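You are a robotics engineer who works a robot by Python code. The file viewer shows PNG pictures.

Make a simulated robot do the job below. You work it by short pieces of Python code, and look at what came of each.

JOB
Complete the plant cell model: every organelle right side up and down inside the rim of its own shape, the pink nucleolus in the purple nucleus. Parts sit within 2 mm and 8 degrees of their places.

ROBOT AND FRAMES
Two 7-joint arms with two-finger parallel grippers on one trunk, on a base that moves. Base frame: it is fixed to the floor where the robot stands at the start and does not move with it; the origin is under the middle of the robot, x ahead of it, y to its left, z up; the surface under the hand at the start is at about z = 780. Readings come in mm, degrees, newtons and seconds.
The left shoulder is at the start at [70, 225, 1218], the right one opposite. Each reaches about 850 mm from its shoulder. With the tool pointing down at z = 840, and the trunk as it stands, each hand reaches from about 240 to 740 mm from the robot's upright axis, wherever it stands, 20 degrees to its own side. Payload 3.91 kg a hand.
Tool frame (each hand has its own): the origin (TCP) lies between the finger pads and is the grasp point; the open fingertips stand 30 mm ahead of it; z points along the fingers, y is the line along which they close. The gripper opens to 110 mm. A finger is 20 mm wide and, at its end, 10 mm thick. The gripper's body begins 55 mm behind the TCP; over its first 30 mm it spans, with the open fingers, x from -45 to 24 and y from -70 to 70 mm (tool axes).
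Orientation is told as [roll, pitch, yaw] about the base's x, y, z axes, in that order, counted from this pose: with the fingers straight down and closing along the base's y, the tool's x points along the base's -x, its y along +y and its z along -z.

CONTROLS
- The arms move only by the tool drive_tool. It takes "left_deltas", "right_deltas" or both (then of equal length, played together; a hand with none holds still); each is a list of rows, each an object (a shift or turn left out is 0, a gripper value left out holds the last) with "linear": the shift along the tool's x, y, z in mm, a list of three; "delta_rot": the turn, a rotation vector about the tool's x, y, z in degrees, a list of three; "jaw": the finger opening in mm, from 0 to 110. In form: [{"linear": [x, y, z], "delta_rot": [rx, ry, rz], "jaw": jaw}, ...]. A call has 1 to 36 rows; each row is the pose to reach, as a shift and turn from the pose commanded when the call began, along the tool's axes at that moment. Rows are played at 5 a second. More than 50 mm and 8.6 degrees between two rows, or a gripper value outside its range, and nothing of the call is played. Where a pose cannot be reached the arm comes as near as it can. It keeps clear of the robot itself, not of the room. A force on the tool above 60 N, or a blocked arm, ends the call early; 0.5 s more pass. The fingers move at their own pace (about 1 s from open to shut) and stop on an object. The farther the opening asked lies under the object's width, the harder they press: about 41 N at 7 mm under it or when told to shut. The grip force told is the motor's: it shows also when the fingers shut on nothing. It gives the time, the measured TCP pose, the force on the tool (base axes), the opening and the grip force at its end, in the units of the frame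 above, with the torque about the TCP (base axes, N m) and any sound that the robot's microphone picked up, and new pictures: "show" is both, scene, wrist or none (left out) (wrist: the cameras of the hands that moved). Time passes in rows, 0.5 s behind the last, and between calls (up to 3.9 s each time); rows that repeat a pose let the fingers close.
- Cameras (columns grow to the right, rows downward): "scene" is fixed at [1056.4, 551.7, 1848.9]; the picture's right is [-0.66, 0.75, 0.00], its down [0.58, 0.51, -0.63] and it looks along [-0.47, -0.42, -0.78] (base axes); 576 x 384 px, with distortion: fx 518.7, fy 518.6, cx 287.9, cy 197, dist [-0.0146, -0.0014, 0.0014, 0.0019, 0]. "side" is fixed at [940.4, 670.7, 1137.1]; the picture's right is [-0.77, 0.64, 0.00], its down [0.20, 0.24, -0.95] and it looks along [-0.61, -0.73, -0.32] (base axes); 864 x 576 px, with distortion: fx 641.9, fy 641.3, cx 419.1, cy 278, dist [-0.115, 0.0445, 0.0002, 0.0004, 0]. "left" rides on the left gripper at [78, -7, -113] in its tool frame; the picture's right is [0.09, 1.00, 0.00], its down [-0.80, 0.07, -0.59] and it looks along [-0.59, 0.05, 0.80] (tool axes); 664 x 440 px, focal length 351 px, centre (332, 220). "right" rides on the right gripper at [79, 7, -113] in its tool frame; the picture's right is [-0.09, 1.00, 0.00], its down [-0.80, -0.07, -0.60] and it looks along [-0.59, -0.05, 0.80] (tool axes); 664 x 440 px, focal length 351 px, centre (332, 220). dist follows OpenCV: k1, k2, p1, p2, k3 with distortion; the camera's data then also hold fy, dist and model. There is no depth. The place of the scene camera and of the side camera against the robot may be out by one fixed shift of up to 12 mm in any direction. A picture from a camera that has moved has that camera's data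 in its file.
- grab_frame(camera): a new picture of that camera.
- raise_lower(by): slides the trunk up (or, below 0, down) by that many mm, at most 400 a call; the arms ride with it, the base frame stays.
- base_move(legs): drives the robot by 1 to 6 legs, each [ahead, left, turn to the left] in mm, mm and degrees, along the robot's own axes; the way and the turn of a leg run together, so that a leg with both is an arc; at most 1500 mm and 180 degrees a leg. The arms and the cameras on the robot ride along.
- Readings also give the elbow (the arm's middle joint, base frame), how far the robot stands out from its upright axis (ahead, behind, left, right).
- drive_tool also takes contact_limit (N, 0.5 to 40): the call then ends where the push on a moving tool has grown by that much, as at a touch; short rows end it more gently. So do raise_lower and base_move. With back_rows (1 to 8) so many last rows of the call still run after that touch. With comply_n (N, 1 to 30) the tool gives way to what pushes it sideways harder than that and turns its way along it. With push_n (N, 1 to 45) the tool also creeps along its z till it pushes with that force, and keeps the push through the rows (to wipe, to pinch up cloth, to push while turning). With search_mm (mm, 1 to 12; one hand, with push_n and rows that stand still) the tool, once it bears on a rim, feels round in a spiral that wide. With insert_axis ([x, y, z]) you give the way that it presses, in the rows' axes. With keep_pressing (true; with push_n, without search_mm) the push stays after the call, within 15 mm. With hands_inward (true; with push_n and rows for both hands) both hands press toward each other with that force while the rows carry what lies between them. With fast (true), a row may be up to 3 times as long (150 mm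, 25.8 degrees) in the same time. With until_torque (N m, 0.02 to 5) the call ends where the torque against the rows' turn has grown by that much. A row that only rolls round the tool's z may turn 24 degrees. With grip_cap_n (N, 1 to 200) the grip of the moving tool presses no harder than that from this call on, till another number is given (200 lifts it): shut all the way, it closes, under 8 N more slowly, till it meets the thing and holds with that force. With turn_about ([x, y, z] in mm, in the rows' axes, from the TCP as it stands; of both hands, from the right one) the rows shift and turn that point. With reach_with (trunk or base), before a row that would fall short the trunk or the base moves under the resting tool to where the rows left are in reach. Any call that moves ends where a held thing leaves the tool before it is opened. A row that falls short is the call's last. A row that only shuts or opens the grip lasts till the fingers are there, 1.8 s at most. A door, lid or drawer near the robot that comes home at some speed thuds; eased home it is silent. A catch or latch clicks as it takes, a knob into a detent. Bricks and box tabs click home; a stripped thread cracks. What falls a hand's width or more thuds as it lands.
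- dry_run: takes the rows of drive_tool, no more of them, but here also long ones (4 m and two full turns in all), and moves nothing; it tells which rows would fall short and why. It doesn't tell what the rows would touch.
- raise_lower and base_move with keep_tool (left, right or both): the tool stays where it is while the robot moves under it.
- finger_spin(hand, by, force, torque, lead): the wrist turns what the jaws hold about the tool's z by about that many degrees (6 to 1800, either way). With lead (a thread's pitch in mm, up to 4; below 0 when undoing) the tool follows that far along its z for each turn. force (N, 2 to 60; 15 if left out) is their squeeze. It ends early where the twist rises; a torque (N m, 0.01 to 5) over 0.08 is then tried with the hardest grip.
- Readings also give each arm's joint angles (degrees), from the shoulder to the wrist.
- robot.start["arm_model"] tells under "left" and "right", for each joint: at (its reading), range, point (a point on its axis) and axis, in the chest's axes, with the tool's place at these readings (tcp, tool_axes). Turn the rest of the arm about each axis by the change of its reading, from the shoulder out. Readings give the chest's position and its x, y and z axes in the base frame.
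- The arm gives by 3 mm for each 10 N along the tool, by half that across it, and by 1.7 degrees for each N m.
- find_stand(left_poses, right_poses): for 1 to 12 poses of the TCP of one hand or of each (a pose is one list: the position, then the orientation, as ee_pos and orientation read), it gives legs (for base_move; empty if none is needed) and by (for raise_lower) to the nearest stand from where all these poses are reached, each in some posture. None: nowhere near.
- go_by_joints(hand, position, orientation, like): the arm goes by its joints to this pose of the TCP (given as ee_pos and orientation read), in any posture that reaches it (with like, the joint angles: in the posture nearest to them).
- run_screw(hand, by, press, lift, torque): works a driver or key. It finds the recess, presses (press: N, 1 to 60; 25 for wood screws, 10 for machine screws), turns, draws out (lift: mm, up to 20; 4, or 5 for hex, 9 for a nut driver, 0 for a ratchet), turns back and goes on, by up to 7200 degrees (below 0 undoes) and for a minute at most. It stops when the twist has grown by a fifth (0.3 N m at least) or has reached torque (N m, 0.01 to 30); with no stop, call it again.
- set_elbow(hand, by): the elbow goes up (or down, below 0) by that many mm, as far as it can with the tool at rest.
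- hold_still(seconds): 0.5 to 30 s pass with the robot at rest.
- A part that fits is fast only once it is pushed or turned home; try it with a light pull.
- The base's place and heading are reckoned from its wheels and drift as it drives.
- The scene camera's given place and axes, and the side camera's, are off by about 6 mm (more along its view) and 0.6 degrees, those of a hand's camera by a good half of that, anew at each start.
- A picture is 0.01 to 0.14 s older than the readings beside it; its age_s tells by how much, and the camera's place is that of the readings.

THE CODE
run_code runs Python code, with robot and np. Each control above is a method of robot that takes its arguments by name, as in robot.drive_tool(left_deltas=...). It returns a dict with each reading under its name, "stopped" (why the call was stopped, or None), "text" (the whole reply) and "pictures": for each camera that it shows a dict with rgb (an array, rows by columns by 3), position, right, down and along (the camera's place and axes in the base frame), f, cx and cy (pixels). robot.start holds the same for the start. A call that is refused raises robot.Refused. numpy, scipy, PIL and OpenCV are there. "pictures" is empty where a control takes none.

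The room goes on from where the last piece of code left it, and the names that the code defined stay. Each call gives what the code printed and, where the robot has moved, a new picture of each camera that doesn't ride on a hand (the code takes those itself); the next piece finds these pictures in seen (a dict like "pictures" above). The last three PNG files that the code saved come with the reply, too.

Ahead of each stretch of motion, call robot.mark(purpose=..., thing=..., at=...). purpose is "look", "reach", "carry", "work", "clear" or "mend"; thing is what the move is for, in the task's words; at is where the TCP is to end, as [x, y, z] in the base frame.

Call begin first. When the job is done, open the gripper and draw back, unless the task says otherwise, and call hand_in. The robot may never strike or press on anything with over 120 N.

Request:
begin()

```text
The code runs in /workdir/runs/start0.
time_s: 0.0
left_ee_pos: [475.0, 111.2, 1119.8]
left_orientation: [0.0, 0.1, 0.0]
left_force: [0.3, 0.5, -0.3]
left_wrist_torque: [0.0, -0.04, 0.01]
left_width: 109.8
left_gripper_force: 0.1
left_joint angles: [129.6, 26.6, -111.0, 98.0, -83.7, 34.1, 156.7]
left_elbow: [289.5, 344.6, 1389.6]
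right_ee_pos: [453.2, -253.0, 1032.9]
right_orientation: [0.0, 0.1, 0.1]
right_force: [-0.3, -0.4, 0.9]
right_wrist_torque: [-0.01, -0.03, -0.04]
right_width: 110.2
right_gripper_force: 0.0
right_joint angles: [-36.0, 139.2, 34.6, 113.8, -61.5, 29.0, 151.0]
right_elbow: [220.7, -413.4, 1398.8]
trunk travel left (down, up): [-713.0, 227.0]
robot x, y, heading: [-3.0, 1.8, 0.1]
stands out: [525.0, 265.0, 414.0, 493.0]
chest position: [4.7, -0.9, 1218.0]
chest axes: [[1.0, 0.0, -0.004], [0.0, 1.0, 0.0006], [0.004, -0.0006, 1.0]]
at 0 s; pictures: scene, side
```

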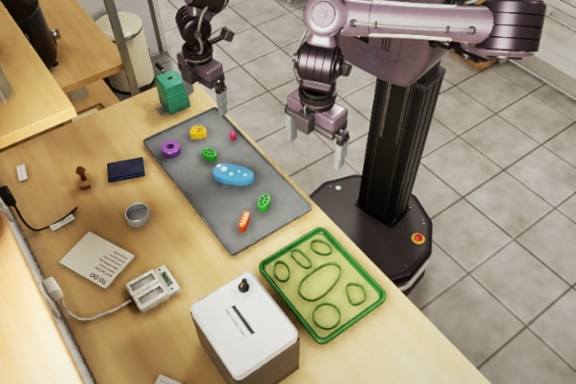

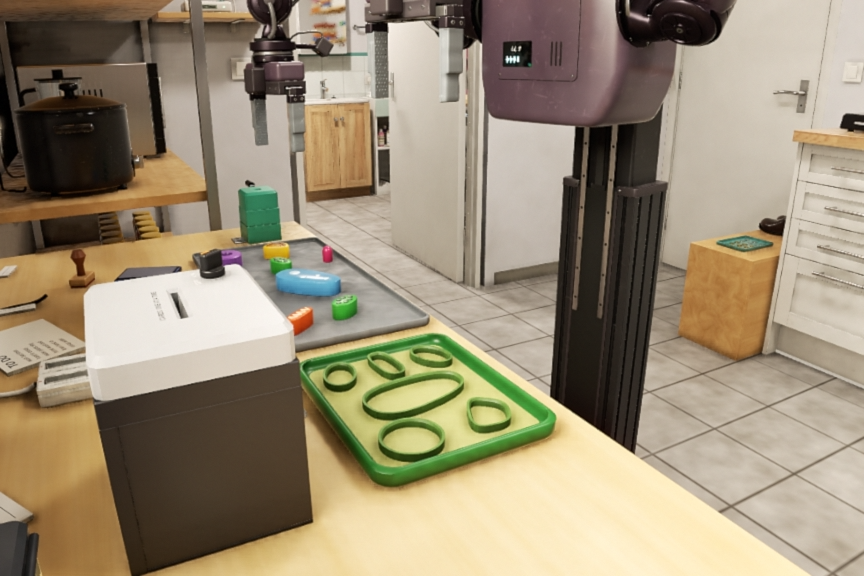

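```python
from PIL import Image
import cv2, json
print(robot.start.keys())
print(robot.start['text'] if 'text' in robot.start else '')
P={}
for c in ['scene','side','left','right']:
    r=robot.grab_frame(camera=c)
    P[c]=r['pictures'][c]
    print(c,{k:(v if k!='rgb' else v.shape) for k,v in P[c].items()})
def up(img,box,s,name):
    x0,y0,x1,y1=box
    Image.fromarray(img[y0:y1,x0:x1]).resize((int((x1-x0)*s),int((y1-y0)*s)),Image.BICUBIC).save(name)
up(P['scene']['rgb'],(130,90,400,360),4,'a.png')
up(P['left']['rgb'],(0,0,664,440),2,'b.png')
up(P['right']['rgb'],(0,0,664,440),2,'c.png')
```

```text
dict_keys(['stopped', 'text', 'time_s', 'left_ee_pos', 'left_orientation', 'left_force', 'left_wrist_torque', 'left_width', 'left_gripper_force', 'left_joint angles', 'left_elbow', 'right_ee_pos', 'right_orientation', 'right_force', 'right_wrist_torque', 'right_width', 'right_gripper_force', 'right_joint angles', 'right_elbow', 'trunk travel left (down, up)', 'robot x, y, heading', 'stands out', 'chest position', 'chest axes', 'pictures', 'arm_model'])
time_s: 0.0
left_ee_pos: [475.0, 111.2, 1119.8]
left_orientation: [0.0, 0.1, 0.0]
left_force: [0.3, 0.5, -0.3]
left_wrist_torque: [0.0, -0.04, 0.01]
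left_width: 109.8
left_gripper_force: 0.1
left_joint angles: [129.6, 26.6, -111.0, 98.0, -83.7, 34.1, 156.7]
left_elbow: [289.5, 344.6, 1389.6]
right_ee_pos: [453.2, -253.0, 1032.9]
right_orientation: [0.0, 0.1, 0.1]
right_force: [-0.3, -0.4, 0.9]
right_wrist_torque: [-0.01, -0.03, -0.04]
right_width: 110.2
right_gripper_force: 0.0
right_joint angles: [-36.0, 139.2, 34.6, 113.8, -61.5, 29.0, 151.0]
right_elbow: [220.7, -413.4, 1398.8]
trunk travel left (down, up): [-713.0, 227.0]
robot x, y, heading: [-3.0, 1.8, 0.1]
stands out: [525.0, 265.0, 414.0, 493.0]
chest position: [4.7, -0.9, 1218.0]
chest axes: [[1.0, 0.0, -0.004], [0.0, 1.0, 0.0006], [0.004, -0.0006, 1.0]]
scene {'position': array([1056.4,  551.7, 1848.9]), 'right': array([-0.662 ,  0.7495,  0.    ]), 'down': array([ 0.5827,  0.5146, -0.629 ]), 'along': array([-0.4714, -0.4164, -0.7774]), 'f': 518.7, 'cx': 287.9, 'cy': 197.0, 'fy': 518.6, 'dist': array([-0.0146, -0.0014,  0.0014,  0.0019,  0.    ]), 'model': 'radial', 'age_s': 0.077, 'rgb': (384, 576, 3)}
side {'position': array([ 940.4,  670.7, 1137.1]), 'right': array([-0.7666,  0.6421,  0.    ]), 'down': array([ 0.2043,  0.2439, -0.948 ]), 'along': array([-0.6087, -0.7268, -0.3181]), 'f': 641.9, 'cx': 419.1, 'cy': 278.0, 'fy': 641.3, 'dist': array([-0.115 ,  0.0445,  0.0002,  0.0004,  0.    ]), 'model': 'radial', 'age_s': 0.087, 'rgb': (576, 864, 3)}
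left {'position': array([ 396.6,  104.8, 1233.1]), 'right': array([-8.830e-02,  9.961e-01,  9.000e-04]), 'down': array([0.8018, 0.0705, 0.5935]), 'along': array([ 0.5912,  0.0532, -0.8048]), 'f': 351.0, 'cx': 332.0, 'cy': 220.0, 'age_s': 0.08, 'rgb': (440, 664, 3)}
right {'position': array([ 374.7, -244.9, 1144.5]), 'right': array([0.088 , 0.9961, 0.0014]), 'down': array([ 0.8016, -0.0716,  0.5935]), 'along': array([ 0.5913, -0.0511, -0.8048]), 'f': 351.0, 'cx': 332.0, 'cy': 220.0, 'age_s': 0.074, 'rgb': (440, 664, 3)}
at 0 s; pictures: a.png, b.png, c.png
```

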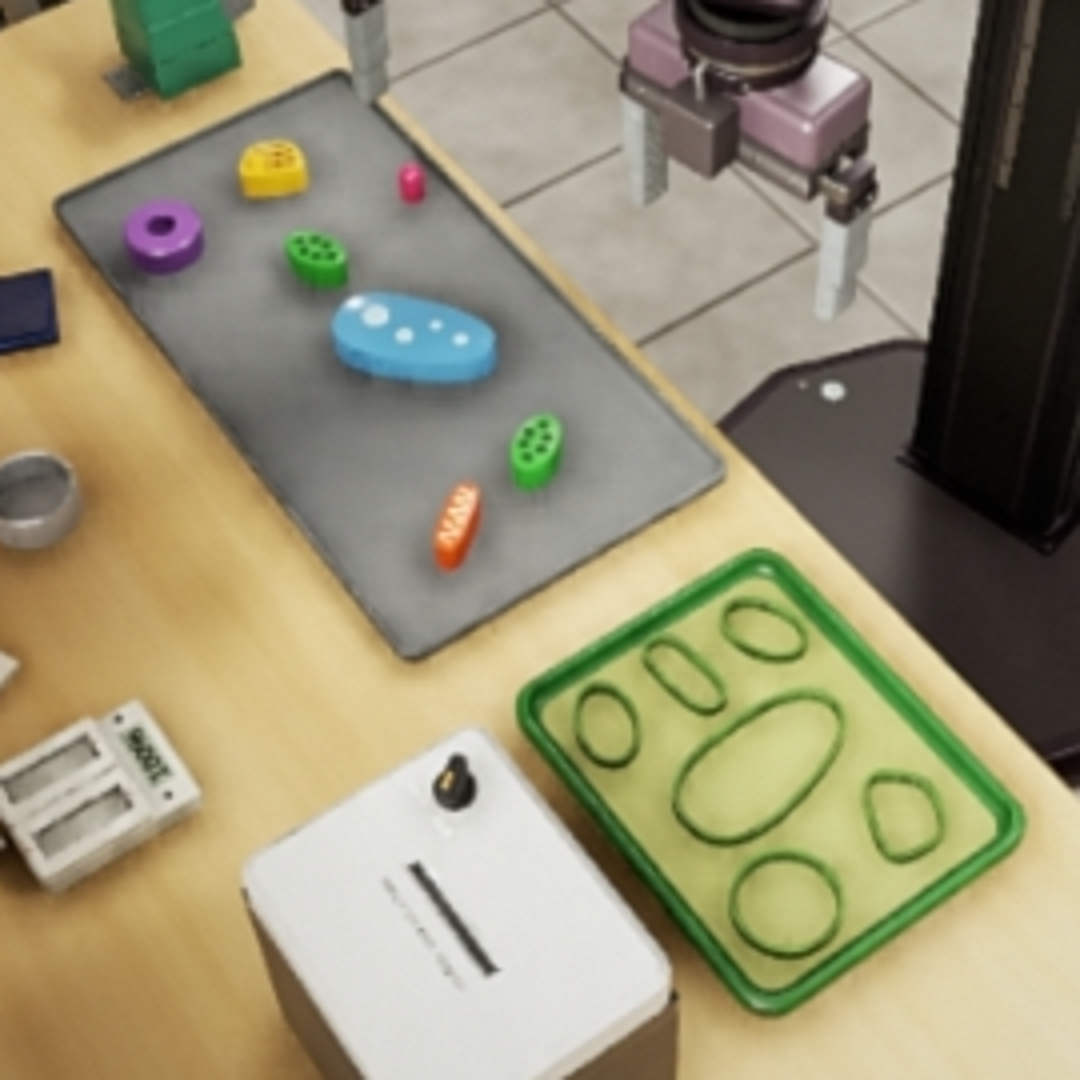

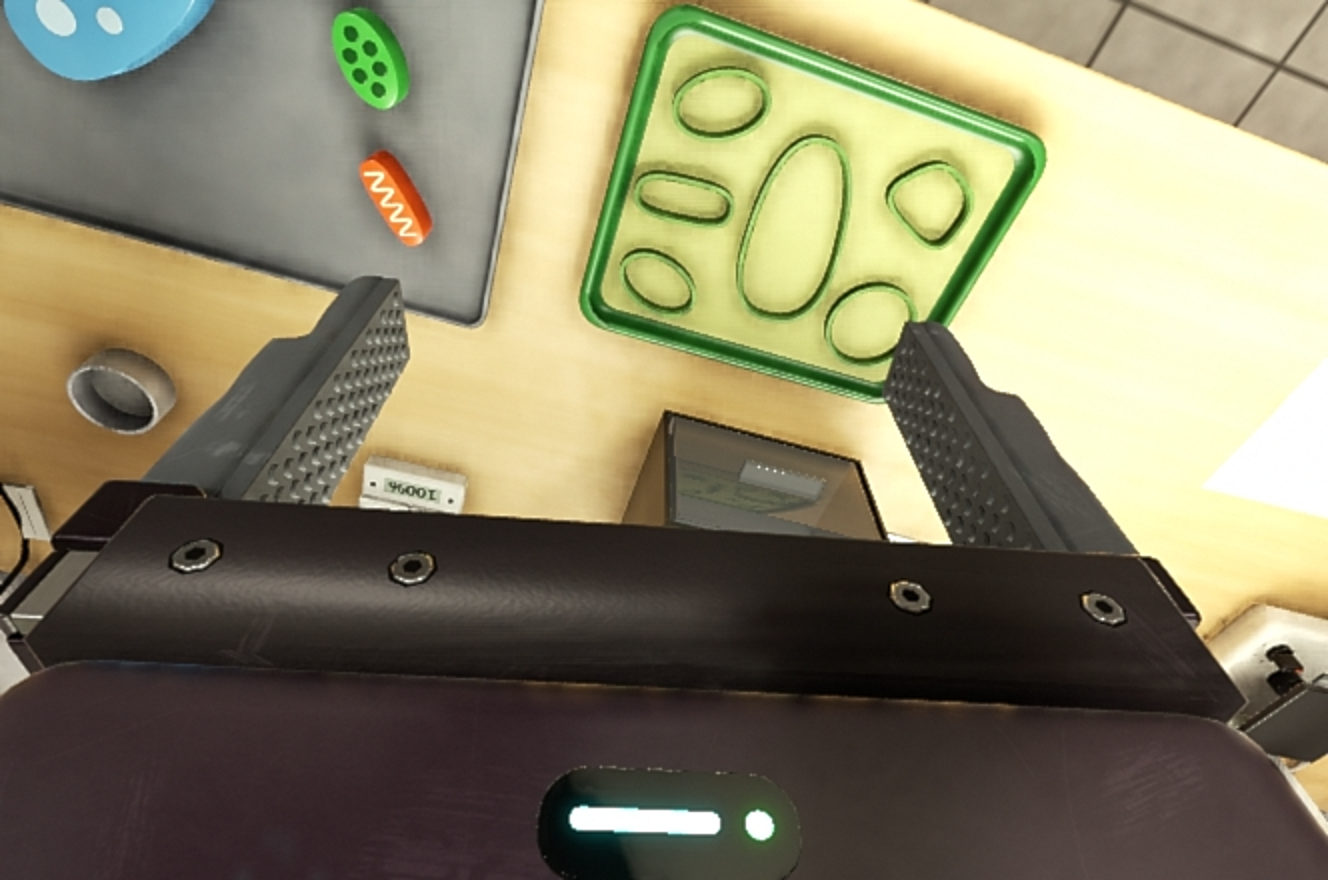

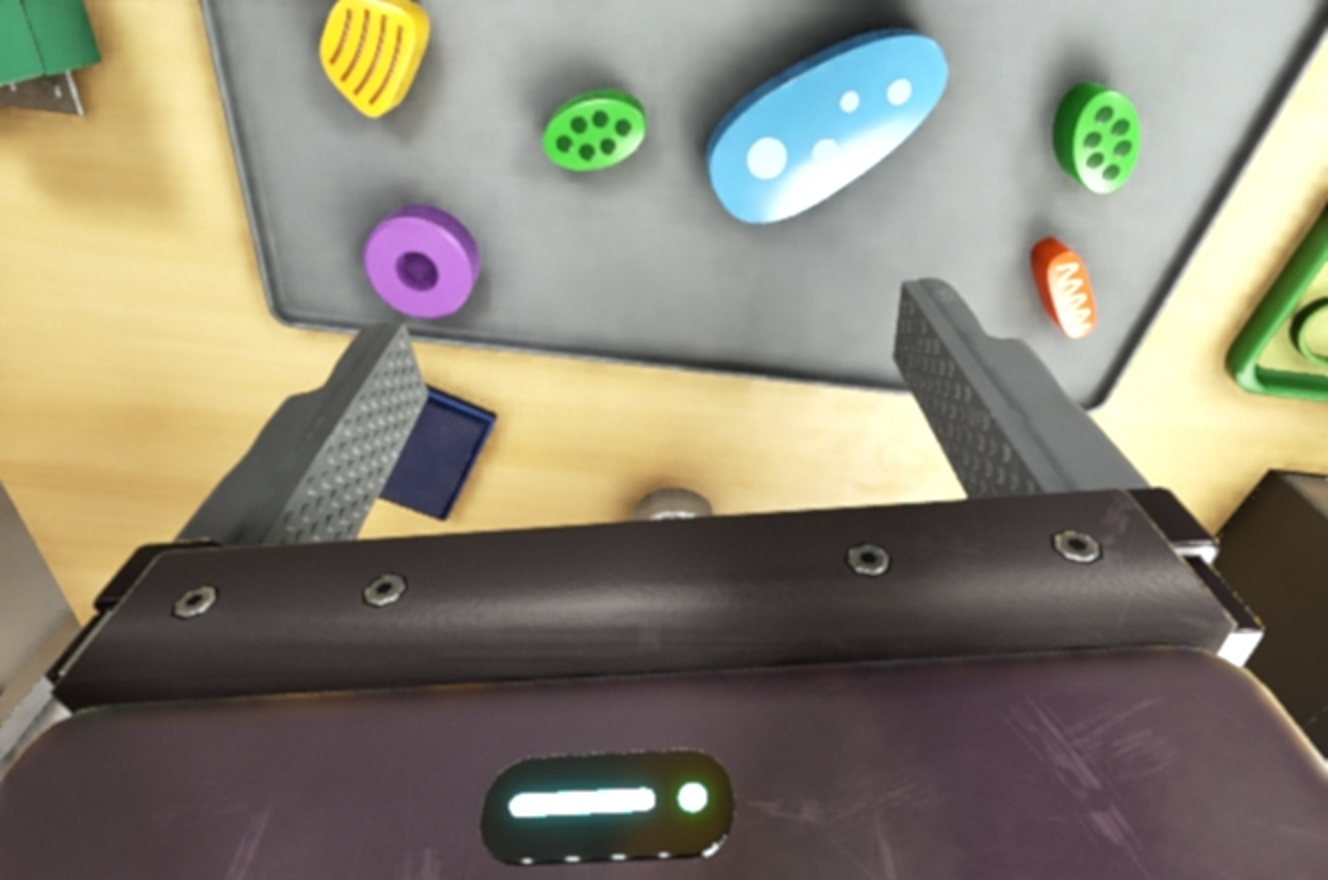

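```python
from scipy.spatial.transform import Rotation as Rot
def proj(c,X):
    X=np.atleast_2d(np.array(X,float)); d=X-c['position']
    z=d@c['along']; x=d@c['right']/z; y=d@c['down']/z
    if 'dist' in c:
        k1,k2,p1,p2,k3=c['dist']; r2=x*x+y*y; k=1+k1*r2+k2*r2**2+k3*r2**3
        x,y=x*k+2*p1*x*y+p2*(r2+2*x*x), y*k+p1*(r2+2*y*y)+2*p2*x*y
    return np.stack([c['cx']+c['f']*x,c['cy']+c.get('fy',c['f'])*y],-1)
def ray(c,uv):
    uv=np.atleast_2d(np.array(uv,float))
    x=(uv[:,0]-c['cx'])/c['f']; y=(uv[:,1]-c['cy'])/c.get('fy',c['f'])
    if 'dist' in c:
        K=np.array([[c['f'],0,c['cx']],[0,c['fy'],c['cy']],[0,0,1]])
        q=cv2.undistortPoints(uv.reshape(-1,1,2),K,np.array(c['dist'])).reshape(-1,2); x,y=q[:,0],q[:,1]
    d=c['along'][None]+x[:,None]*c['right'][None]+y[:,None]*c['down'][None]
    return d/np.linalg.norm(d,axis=1)[:,None]
def onz(c,uv,z):
    d=ray(c,uv); t=(z-c['position'][2])/d[:,2]
    return c['position'][None]+d*t[:,None]
def tri(obs):
    A=np.zeros((3,3));b=np.zeros(3)
    for c,uv in obs:
        d=ray(c,uv)[0];M=np.eye(3)-np.outer(d,d);A+=M;b+=M@c['position']
    X=np.linalg.solve(A,b)
    return X,[float(np.linalg.norm(np.cross(X-c['position'],ray(c,uv)[0]))) for c,uv in obs]
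def top(c,xr,yr,z,s):
    # picture: up = +x, left = +y
    xs=np.arange(xr[1],xr[0],-1/s); ys=np.arange(yr[1],yr[0],-1/s)
    X,Y=np.meshgrid(xs,ys,indexing='ij')
    uv=proj(c,np.stack([X.ravel(),Y.ravel(),np.full(X.size,z)],1)).reshape(len(xs),len(ys),2).astype(np.float32)
    return cv2.remap(c['rgb'],uv[...,0],uv[...,1],cv2.INTER_CUBIC)
def grid(im,xr,yr,s,step=50):
    im=im.copy()
    for x in range(int(np.ceil(xr[0]/step)*step),int(xr[1])+1,step):
        r=int(round((xr[1]-x)*s)); cv2.line(im,(0,r),(im.shape[1],r),(0,0,255),1); cv2.putText(im,str(x),(2,r-2),0,0.45,(255,0,0),1)
    for y in range(int(np.ceil(yr[0]/step)*step),int(yr[1])+1,step):
        q=int(round((yr[1]-y)*s)); cv2.line(im,(q,0),(q,im.shape[0]),(0,0,255),1); cv2.putText(im,str(y),(q+2,12),0,0.45,(255,0,0),1)
    return im
def save(im,n): Image.fromarray(im).save(n)
up(P['side']['rgb'],(190,220,570,500),3.6,'a.png')
xr=(300,750);yr=(-480,400)
save(grid(top(P['scene'],xr,yr,790,1.6),xr,yr,1.6),'b.png')
save(np.vstack([grid(top(P[c],xr,yr,790,1.4),xr,yr,1.4) for c in ['left','right']]),'c.png')
```

```text
at 0 s; pictures: a.png, b.png, c.png
```

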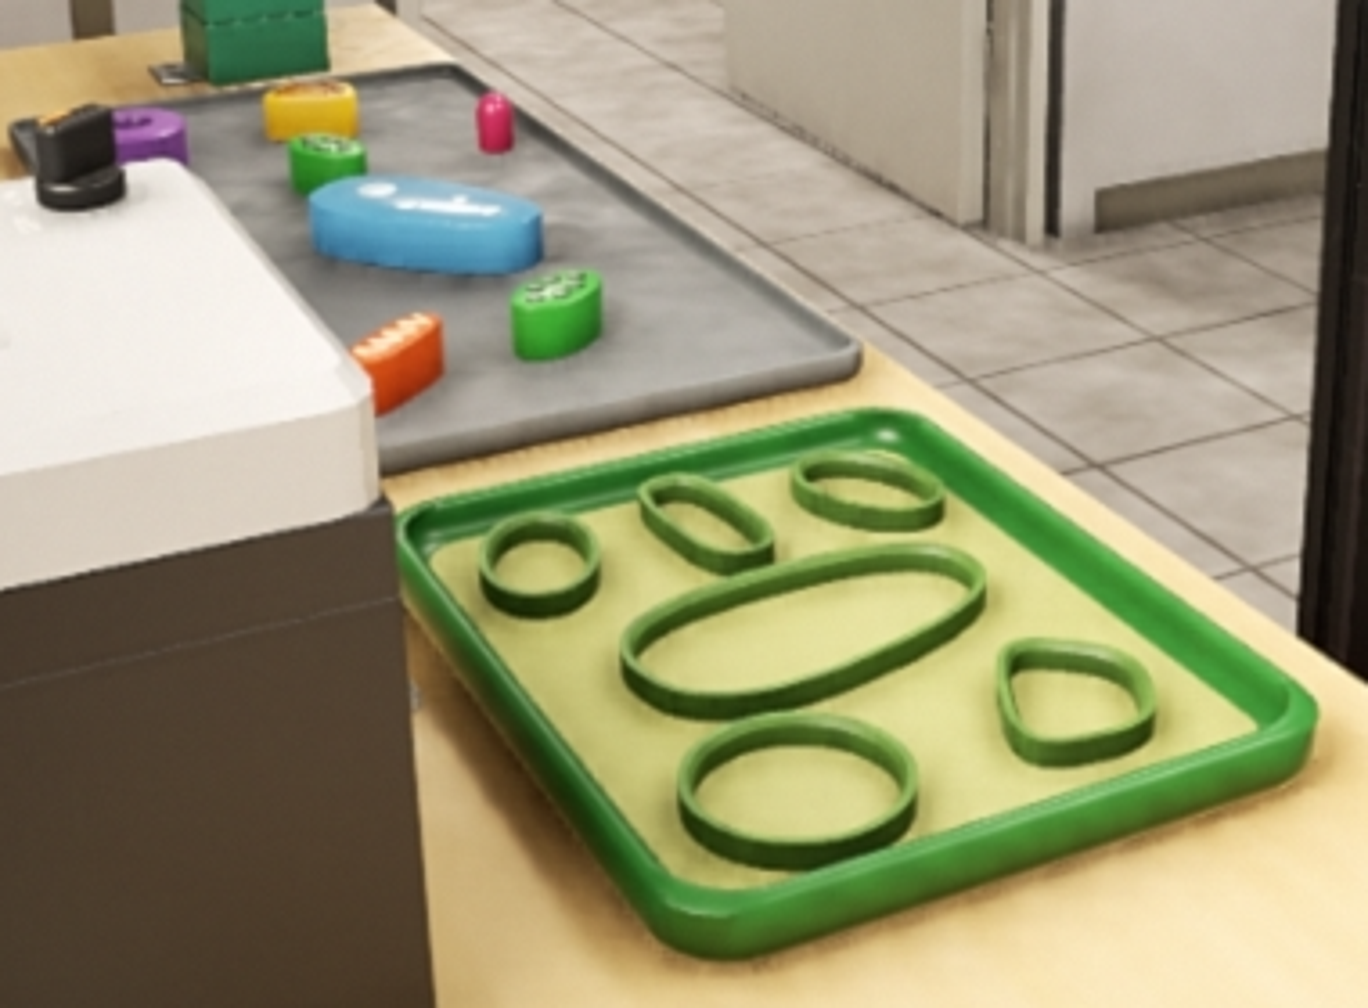

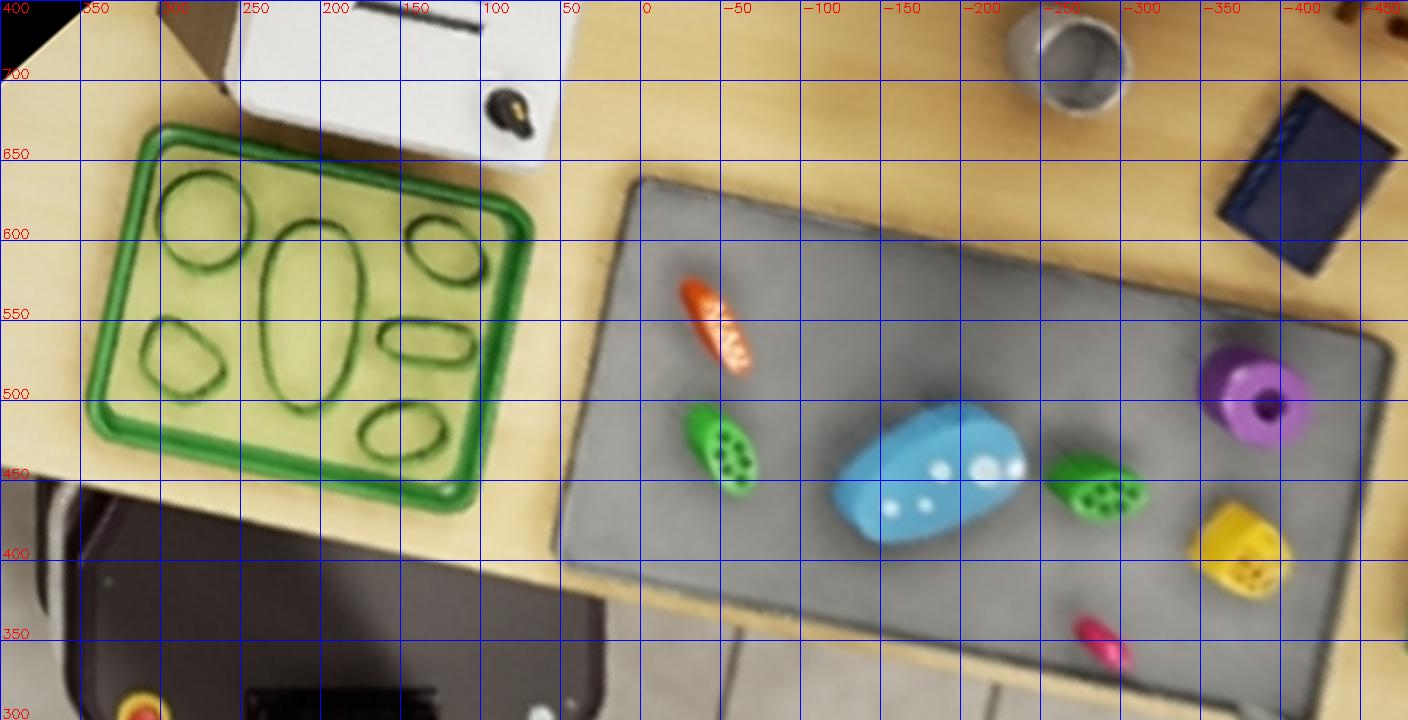

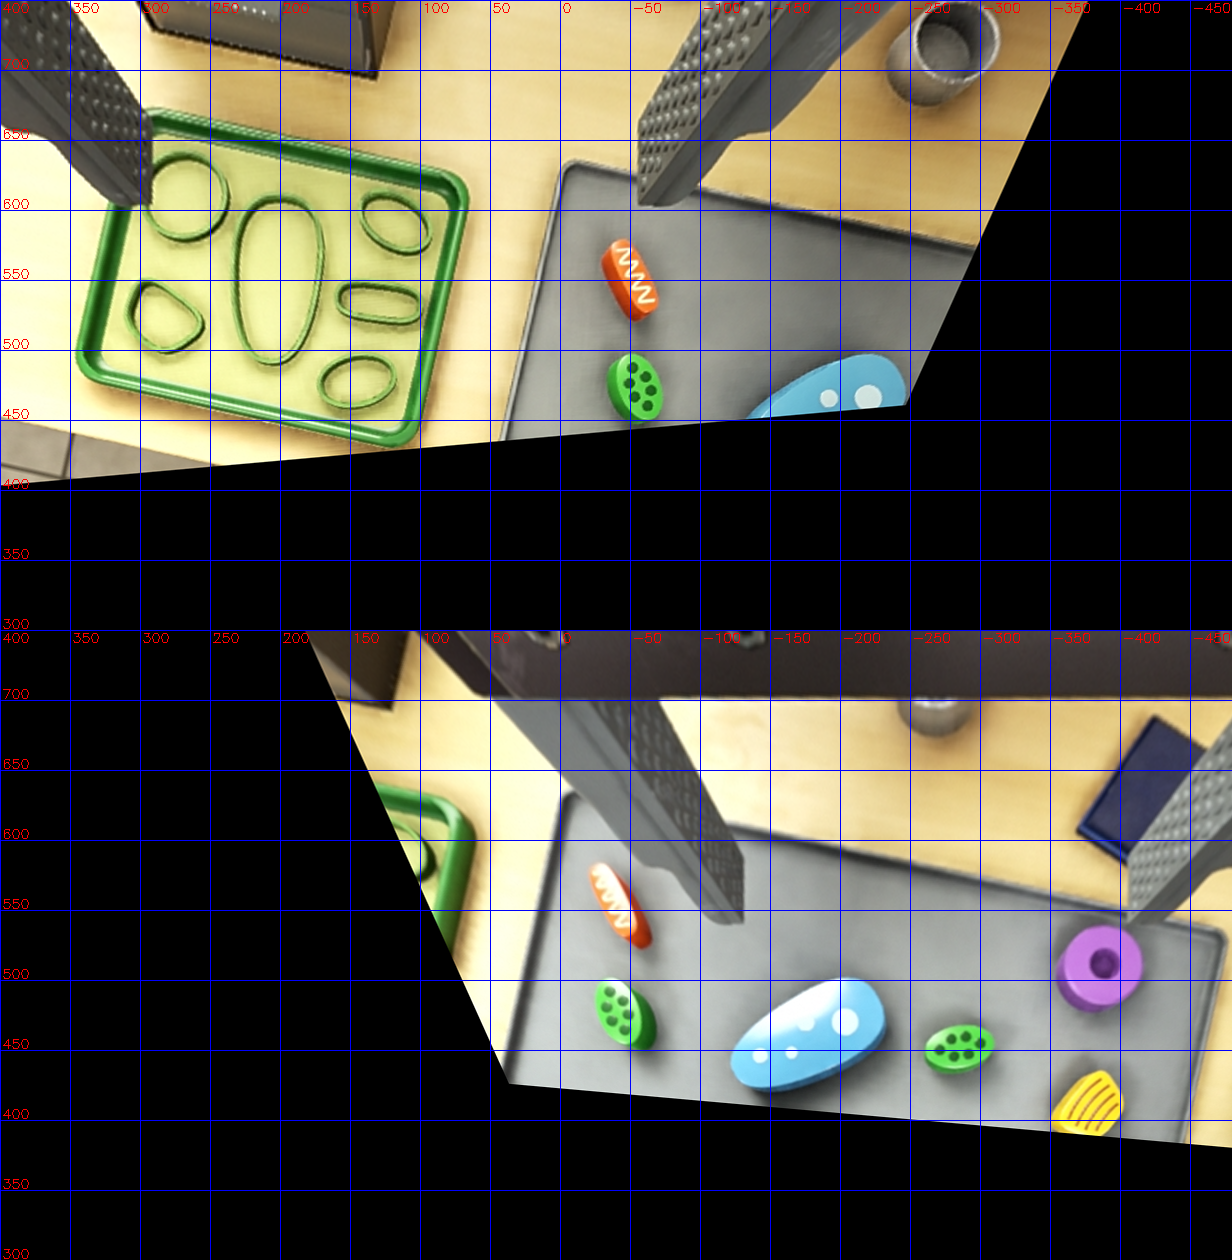

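```python
P0=dict(P)
r=robot.grab_frame(camera='left'); a=r['pictures']['left']['rgb'].astype(float)
print('diff',np.abs(a-P['left']['rgb']).mean(), r['time_s'])
print(r['text'])
am=robot.start['arm_model']
print(json.dumps(am,default=lambda o:np.array(o).tolist()))
up(P['side']['rgb'],(0,0,864,576),1.7,'a.png')
up(P['scene']['rgb'],(0,0,576,384),2.5,'b.png')
```

```text
Traceback (most recent call last):
  File "code3", line 4, in <module>
    print('diff',np.abs(a-P['left']['rgb']).mean(), r['time_s'])
                                                    ~^^^^^^^^^^
KeyError: 'time_s'
at 0 s; pictures: none, as the robot has not moved
```

```python
print('diff',np.abs(a-P['left']['rgb']).mean(), r.keys())
print(r['text'])
am=robot.start['arm_model']
print(json.dumps(am,default=lambda o:np.array(o).tolist()))
up(P['side']['rgb'],(0,0,864,576),1.7,'a.png')
up(P['scene']['rgb'],(0,0,576,384),2.5,'b.png')
```

```text
diff 5.932895217232566 dict_keys(['stopped', 'text', 'taken', 'pictures'])
taken
{"left": {"at": [129.58, 26.58, -110.98, 97.99, -83.74, 34.09, 156.75], "range": [[-66.0, 170.0], [-23.0, 147.0], [-147.0, 147.0], [2.0, 144.0], [-84.0, 84.0], [-115.0, 115.0], [-172.0, 172.0]], "point": [[65.1, 155.7, 0.4], [65.1, 225.7, 0.3], [126.9, 266.0, 51.8], [282.2, 343.4, 171.9], [425.3, 96.5, 158.5], [464.4, 113.0, 96.7], [464.8, 113.0, 41.7]], "axis": [[0.0, -1.0, 0.0006], [-0.6403, 0.0005, 0.7681], [-0.687, -0.4477, -0.5724], [0.4748, 0.3197, -0.82], [-0.7568, -0.3273, -0.5658], [-0.3948, 0.9188, -0.0034], [-0.0073, 0.0005, 1.0]], "slides": [false, false, false, false, false, false, false], "tcp": [465.8, 112.9, -93.3], "tool_axes": [[-1.0, 0.0, -0.0073], [0.0, 1.0, -0.0005], [0.0073, -0.0005, -1.0]]}, "right": {"at": [-35.95, 139.23, 34.6, 113.81, -61.54, 28.98, 151.03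], "range": [[-66.0, 170.0], [-23.0, 147.0], [-147.0, 147.0], [2.0, 144.0], [-84.0, 84.0], [-115.0, 115.0], [-172.0, 172.0]], "point": [[65.1, -154.3, 0.6], [65.1, -224.3, 0.6], [104.9, -283.0, 56.0], [215.4, -411.4, 181.6], [410.5, -232.7, 73.7], [442.7, -250.4, 8.4], [443.1, -250.4, -46.6]], "axis": [[0.0, -1.0, 0.0006], [-0.8119, 0.0004, 0.5838], [0.4422, -0.6526, 0.6153], [-0.1472, 0.6239, 0.7675], [0.7617, -0.4235, 0.4904], [0.4845, 0.8748, 0.0029], [0.0072, -0.0007, -1.0]], "slides": [false, false, false, false, false, false, false], "tcp": [444.1, -250.5, -181.6], "tool_axes": [[-1.0, 0.0002, -0.0072], [0.0002, 1.0, -0.0007], [0.0072, -0.0007, -1.0]]}}
at 0 s; pictures: a.png, b.png
```

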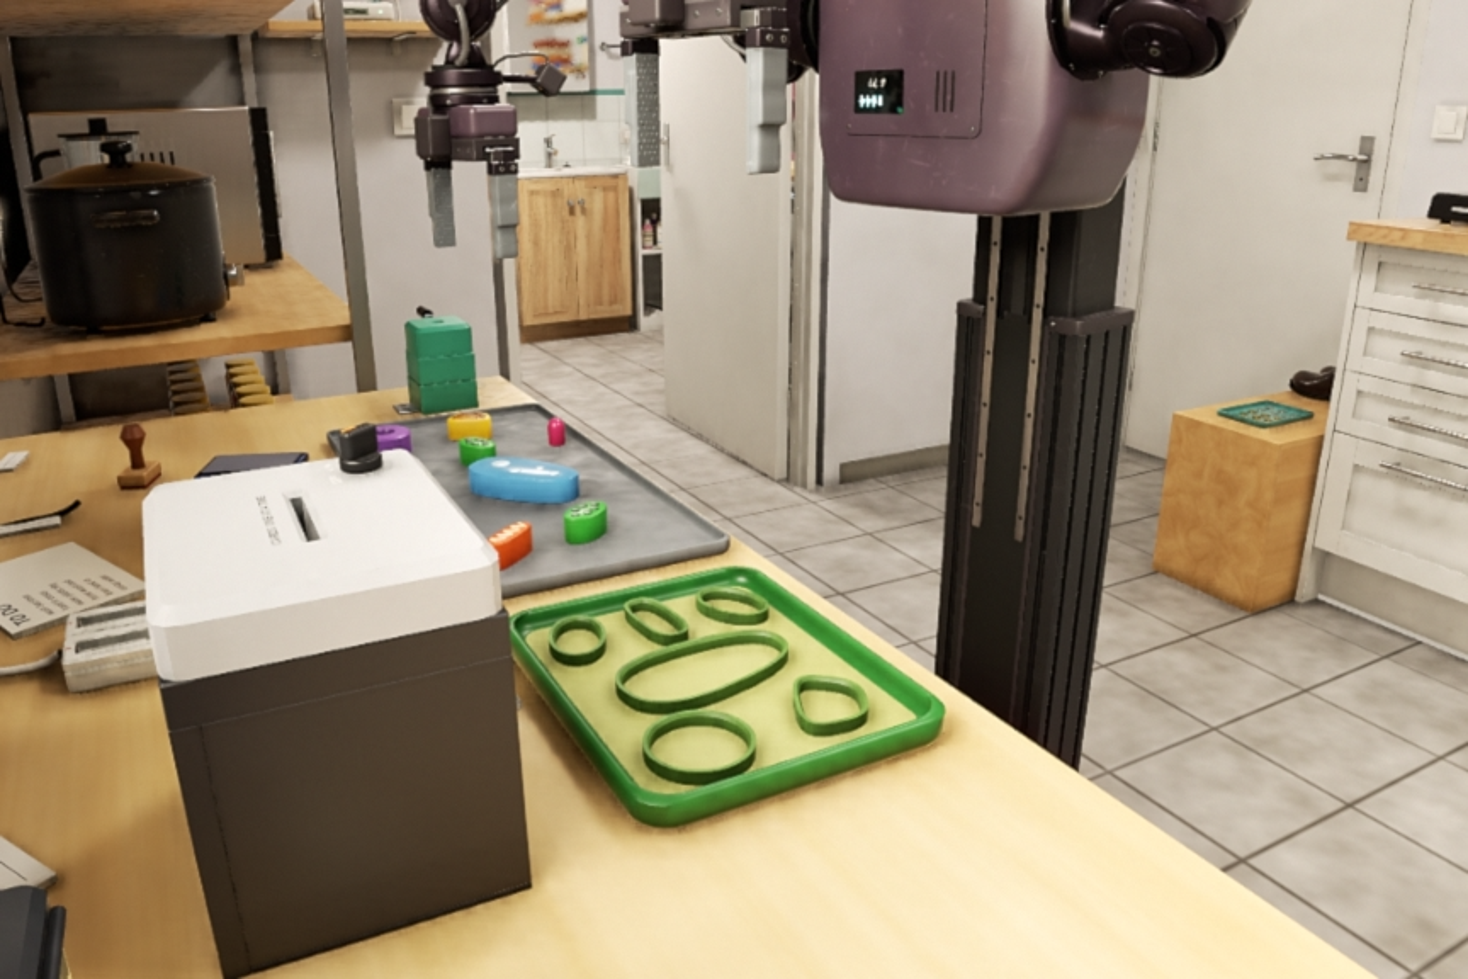

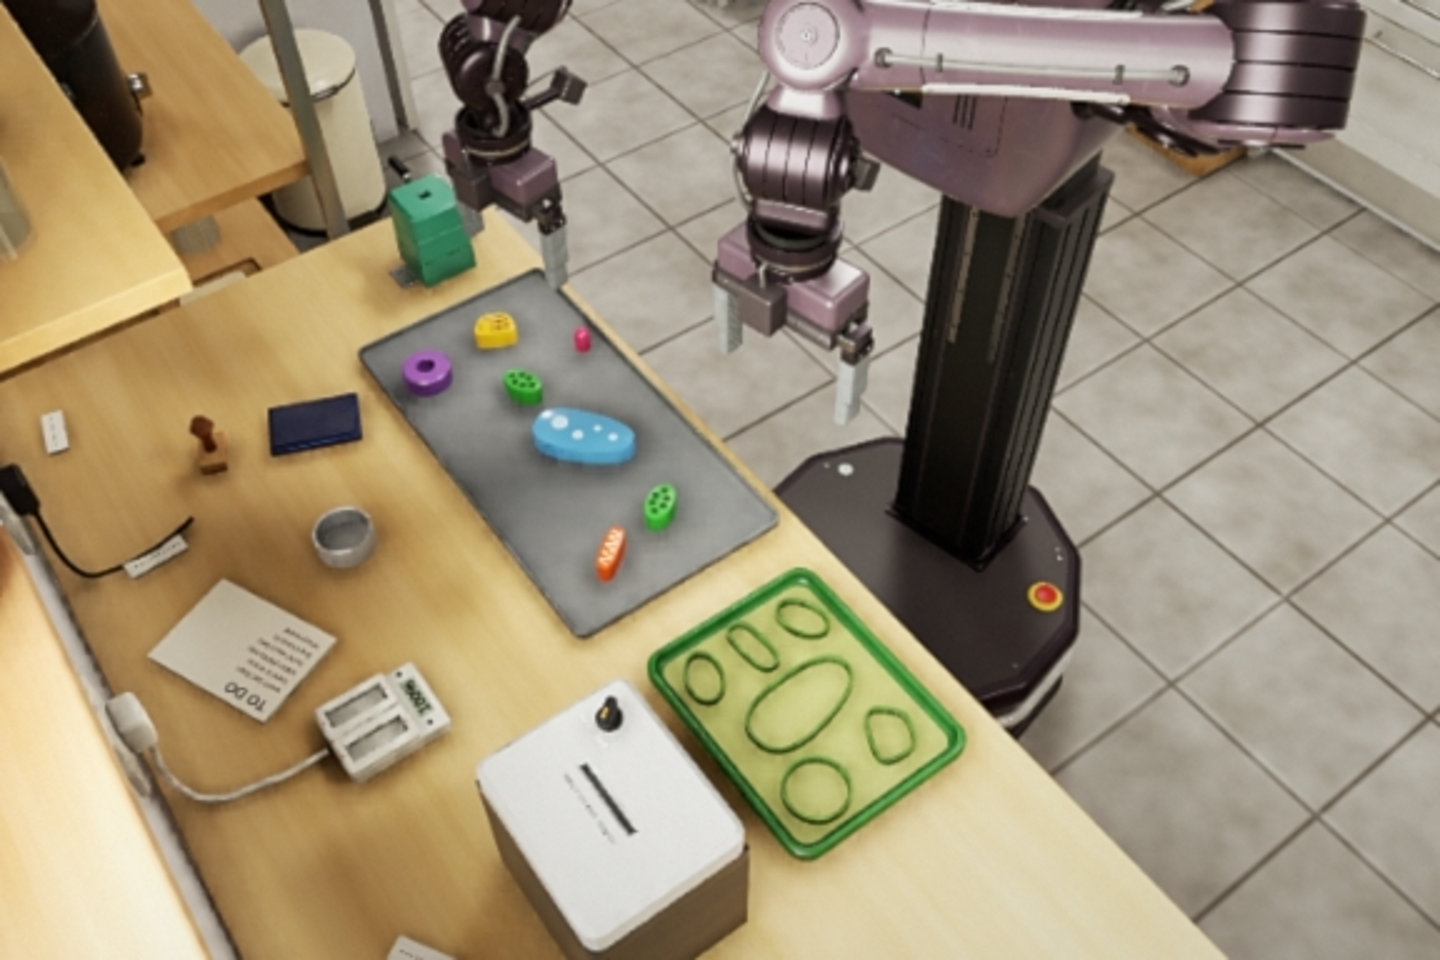

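```python
def avg(cam,n=12):
    acc=None
    for i in range(n):
        p=robot.grab_frame(camera=cam)['pictures'][cam]
        acc=p['rgb'].astype(np.float32) if acc is None else acc+p['rgb']
    p=dict(p); p['fl']=acc/n; p['rgb']=np.clip(np.round(acc/n),0,255).astype(np.uint8); return p
import time; t=time.time()
A0={c:avg(c,8) for c in ['scene','side','left','right']}
print(time.time()-t)
S,D=A0['scene'],A0['side']
def sc(u,v): return (S,((u+.5)/2.5-.5,(v+.5)/2.5-.5))
def sd(u,v): return (D,((u+.5)/1.7-.5,(v+.5)/1.7-.5))
print('box top corner near-right',tri([sc(622,680),sd(405,450)]))
print('box top corner near-left',tri([sc(742,828),sd(492,552)]))
print('box top far-left',tri([sc(595,945),sd(160,610)]))
print('box bottom near-left',tri([sc(746,918),sd(530,886)]))
print('post',tri([sc(308,170),sd(352,338)]))
print('sharpener',tri([sc(425,195),sd(438,320)]))
print('table corner',tri([sc(492,205),sd(502,378)]))
print('nucleolus',tri([sc(582,339),sd(556,432)]))
xr=(420,690);yr=(50,360)
save(top(A0['left'],xr,yr,792,4),'a.png')
save(top(A0['side'],xr,yr,792,4),'b.png')
xr=(330,600);yr=(-430,0)
save(top(A0['right'],xr,yr,804,3.4),'c.png')
```

```text
10.581884860992432
box top corner near-right (array([713.6694841 , 145.60046419, 966.10261742]), [0.14871193882958816, 0.14871193882952236])
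box top corner near-left (array([744.59252541, 296.28565447, 964.46494619]), [0.5291743803888226, 0.5291743803889996])
box top far-left (array([873.77386497, 278.34337237, 968.92364082]), [2.5890730705279497, 2.5890730705279896])
box bottom near-left (array([742.72040174, 302.49251268, 797.72086881]), [0.12840099826716145, 0.12840099826743404])
post (array([ 406.09859402, -707.01346154,  855.2884134 ]), [0.19424958632366485, 0.19424958632367795])
sharpener (array([ 377.01814357, -505.31468139,  903.40823147]), [0.3587233658475438, 0.3587233658475513])
table corner (array([ 278.16621751, -525.74107546,  815.68172092]), [6.763418592707993, 6.76341859270808])
nucleolus (array([ 366.70003869, -267.77106223,  817.26475785]), [0.5509253162413409, 0.5509253162413889])
at 0 s; pictures: a.png, b.png, c.png
```

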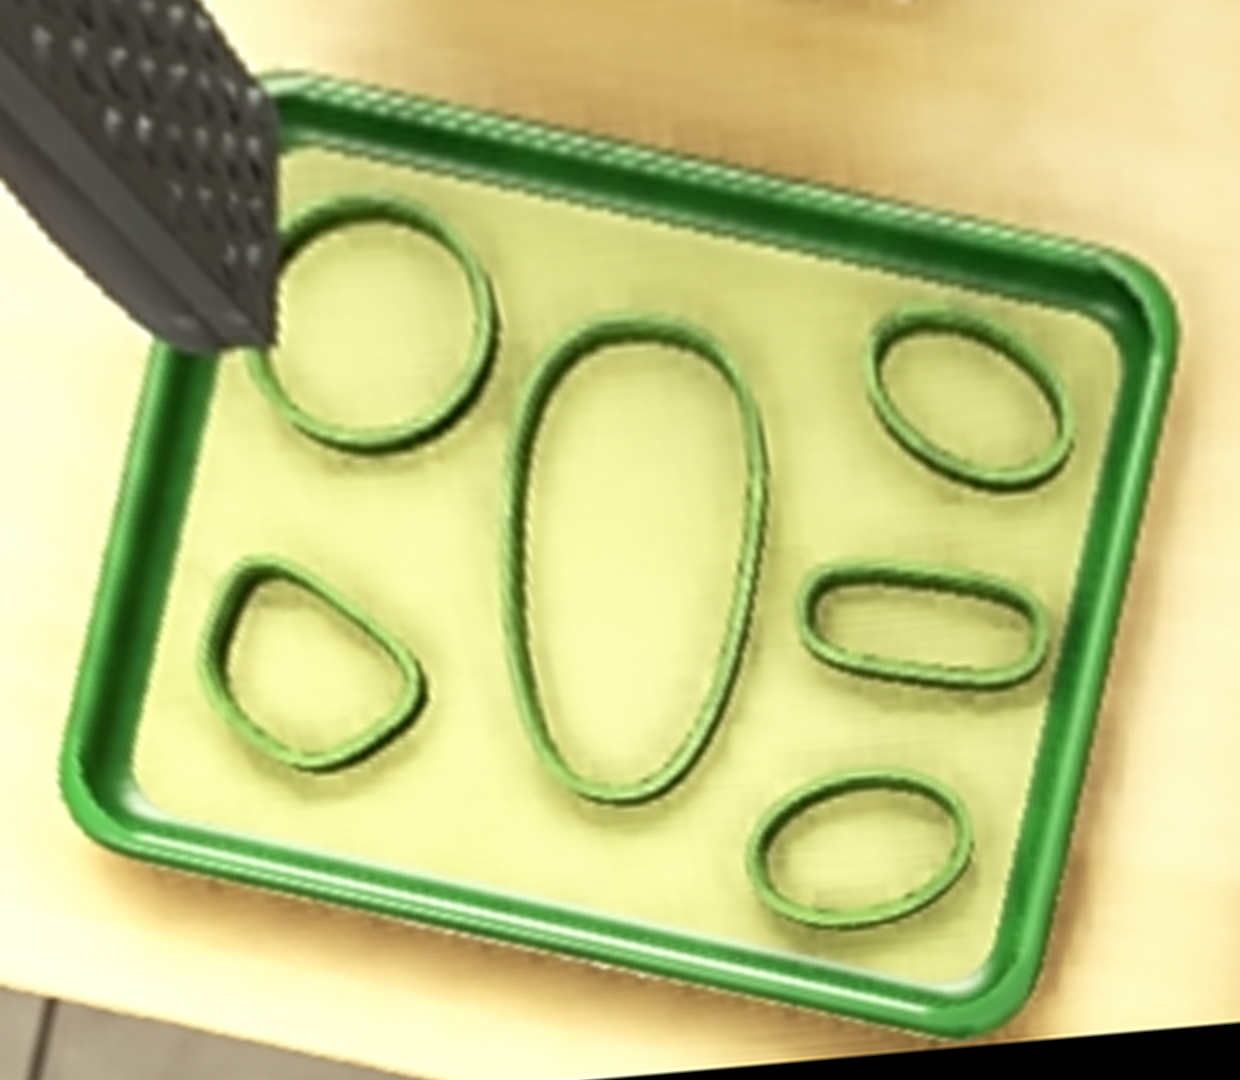

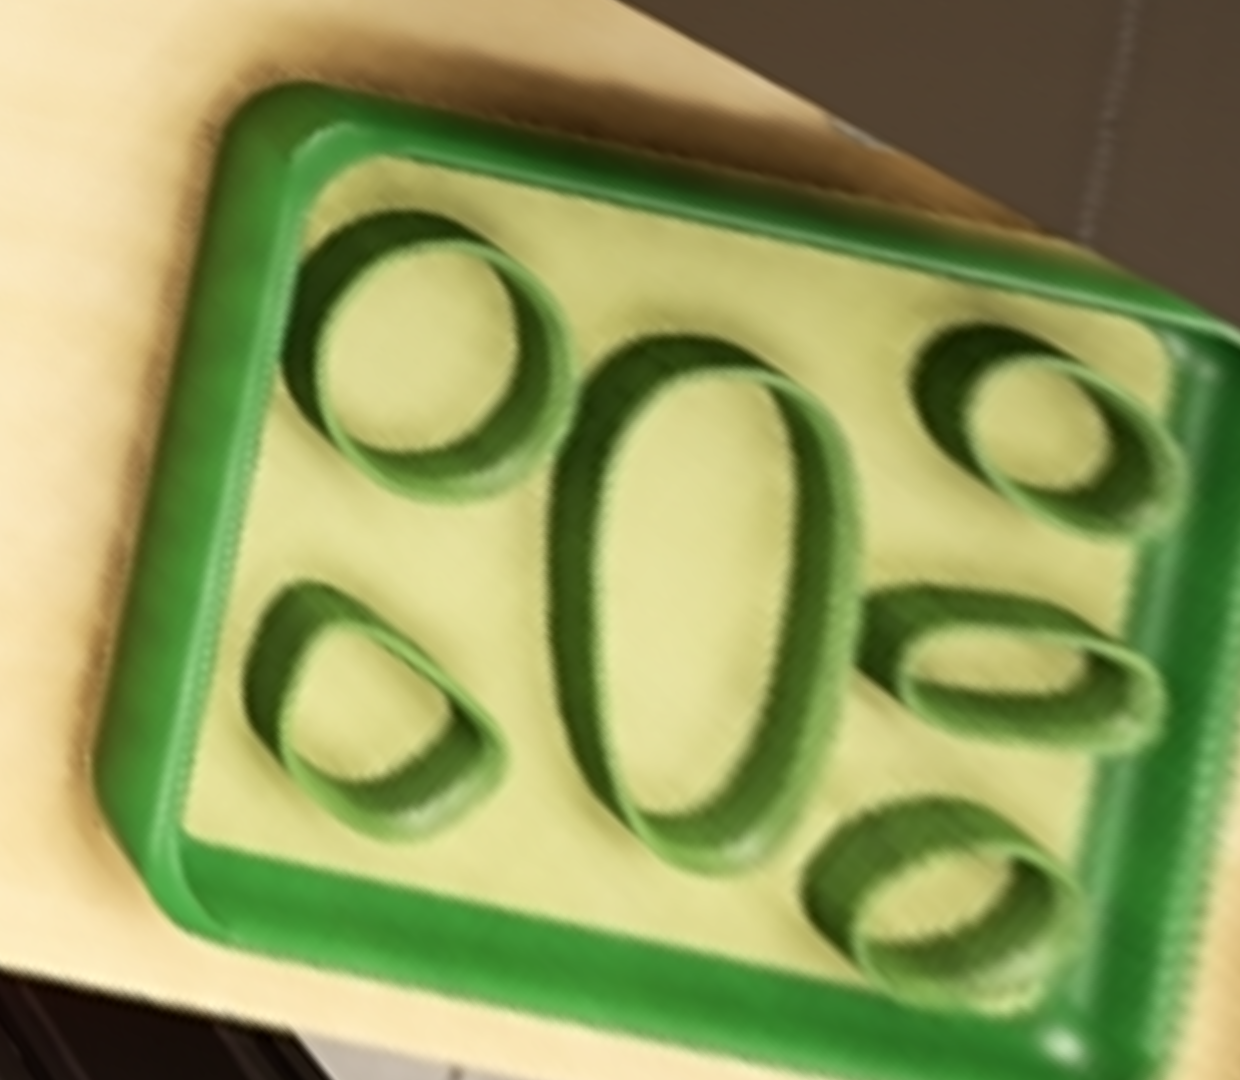

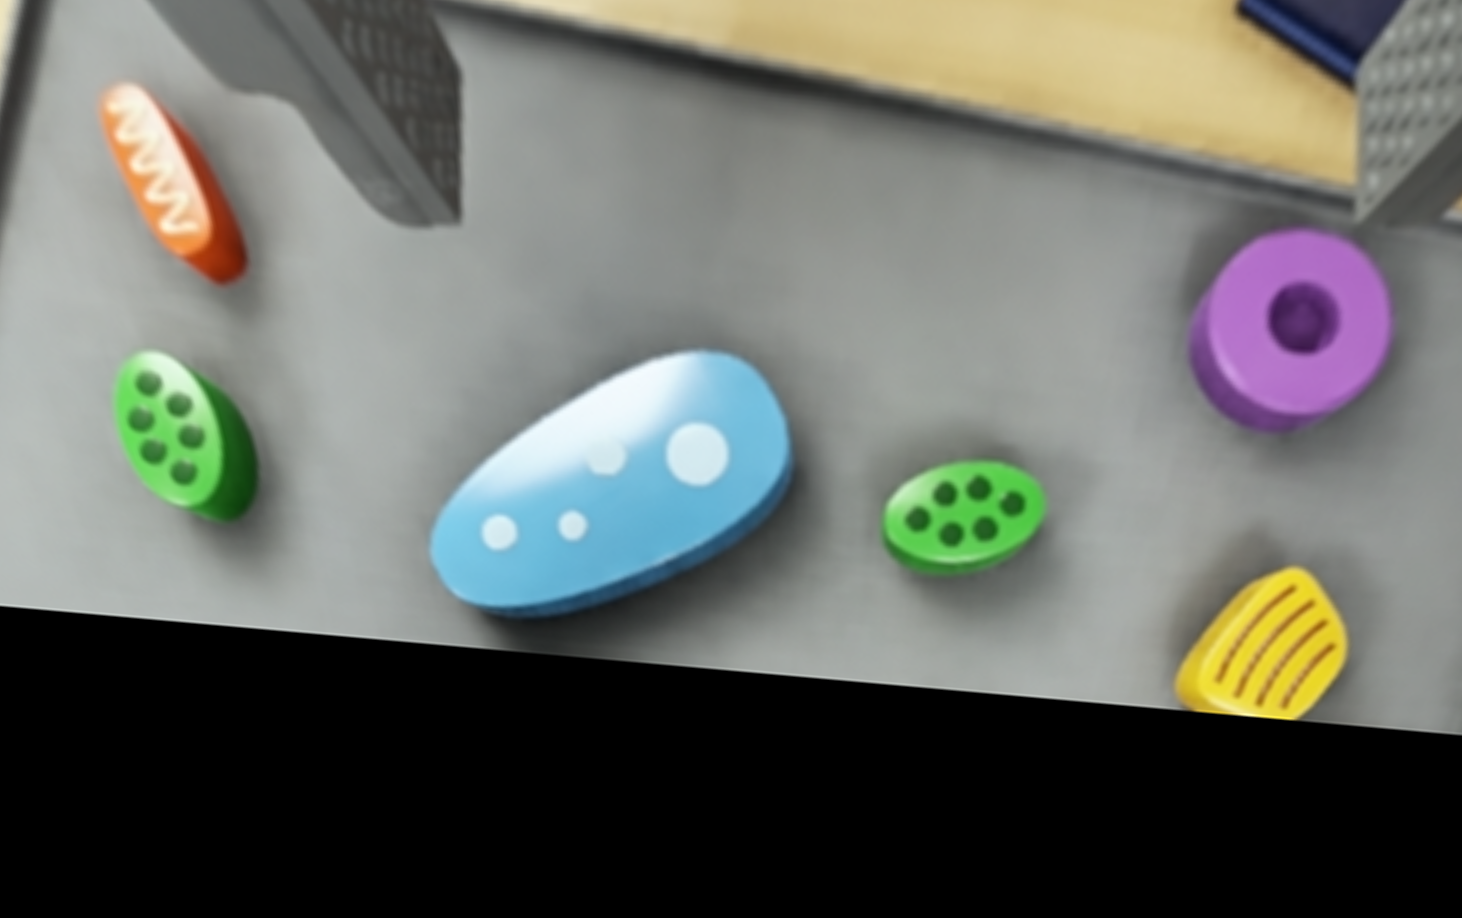

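```python
R0=np.diag([-1.,1,-1])
def Rori(o): return Rot.from_euler('xyz',o,degrees=True).as_matrix()@R0
def Ryaw(y): return Rori([0,0,y])
def rel(p0,Rm0,p,Rm,jaw=None):
    d={'linear':(Rm0.T@(np.array(p,float)-p0)).tolist(),'delta_rot':Rot.from_matrix(Rm0.T@Rm).as_rotvec(degrees=True).tolist()}
    if jaw is not None: d['jaw']=float(jaw)
    return d
st=robot.start
def test(hand,base,seq,dz=0):
    bx,by,bh=base; Rb=Rot.from_euler('z',bh,degrees=True).as_matrix()
    p0=np.array(st[hand+'_ee_pos']);Rm0=Rori(st[hand+'_orientation'])
    rows=[rel(p0,Rm0,Rb.T@(np.array([x-bx,y-by,z-dz])),Ryaw(w-bh)) for x,y,z,w in seq]
    r=robot.dry_run(**{hand+'_deltas':rows}); return r['text']
Z=825
seqR1=[(550,-42,Z,25),(533,130,Z,83),(474,-45,Z,20),(590,118,Z,58),(448,-283,Z,105),(478,145,Z,105)]
seqR2=[(460,-180,Z,114),(550,202,Z,176),(410,-372,Z,137),(523,283,Z,51),(505,-382,Z,30),(610,268,Z,40),(360,-275,Z,30)]
seqL1=[(550,-42,Z,-155),(533,130,Z,-97),(474,-45,Z,-160),(590,118,Z,-122),(448,-283,Z,-75),(478,145,Z,-75)]
seqL1b=[(550,-42,Z,25),(533,130,Z,83),(474,-45,Z,20),(590,118,Z,58),(448,-283,Z,-75),(478,145,Z,-75)]
seqL2=[(460,-180,Z,-66),(550,202,Z,-4),(410,-372,Z,-43),(523,283,Z,-129),(505,-382,Z,-50),(610,268,Z,-20),(360,-275,Z,-40)]
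for b in [(0,0,35),(40,200,0),(30,120,20)]:
    print('R',b); print(test('right',b,seqR1)); print(test('right',b,seqR2))
for b in [(0,0,-40),(0,-120,-20)]:
    print('L',b); print(test('left',b,seqL1)); print(test('left',b,seqL1b)); print(test('left',b,seqL2))
```

```text
R (0, 0, 35)
right hand would fall short: row 2, 3, 4, 5, 6 (row 2: joint 1, 2 at its end (1 is at the shoulder); short by 81.0 mm and 27.0 degrees; another posture of the arm reaches the last pose; with reach_with the robot looks for a place from which the rows are in reach)
every row is in reach
R (40, 200, 0)
right hand would fall short: row 1, 2, 3, 4, 5, 6 (row 1: joint 1, 2 at its end (1 is at the shoulder); short by 41.0 mm and 5.0 degrees; another posture of the arm reaches the last pose; with reach_with the robot looks for a place from which the rows are in reach)
right hand would fall short: row 2, 3, 4, 5, 6, 7 (row 2: joint 1, 2 at its end (1 is at the shoulder); short by 257.0 mm and 41.0 degrees; another posture of the arm reaches the last pose; with reach_with the robot looks for a place from which the rows are in reach)
R (30, 120, 20)
right hand would fall short: row 2, 3, 4, 5, 6 (row 2: joint 1, 2 at its end (1 is at the shoulder); short by 90.0 mm and 30.0 degrees; another posture of the arm reaches the last pose; with reach_with the robot looks for a place from which the rows are in reach)
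every row is in reach
L (0, 0, -40)
every row is in reach
left hand would fall short: row 1, 2, 3, 4, 5 (row 1: joint 5, 7 at its end (1 is at the shoulder); short by 250.0 mm and 45.0 degrees; another posture of the arm reaches the last pose; with reach_with the robot looks for a place from which the rows are in reach)
every row is in reach
L (0, -120, -20)
every row is in reach
left hand would fall short: row 2, 3, 4 (row 2: joint 5, 7 at its end (1 is at the shoulder); short by 159.0 mm and 54.0 degrees; another posture of the arm reaches the last pose; with reach_with the robot looks for a place from which the rows are in reach)
every row is in reach
at 0 s; pictures: scene, side
```

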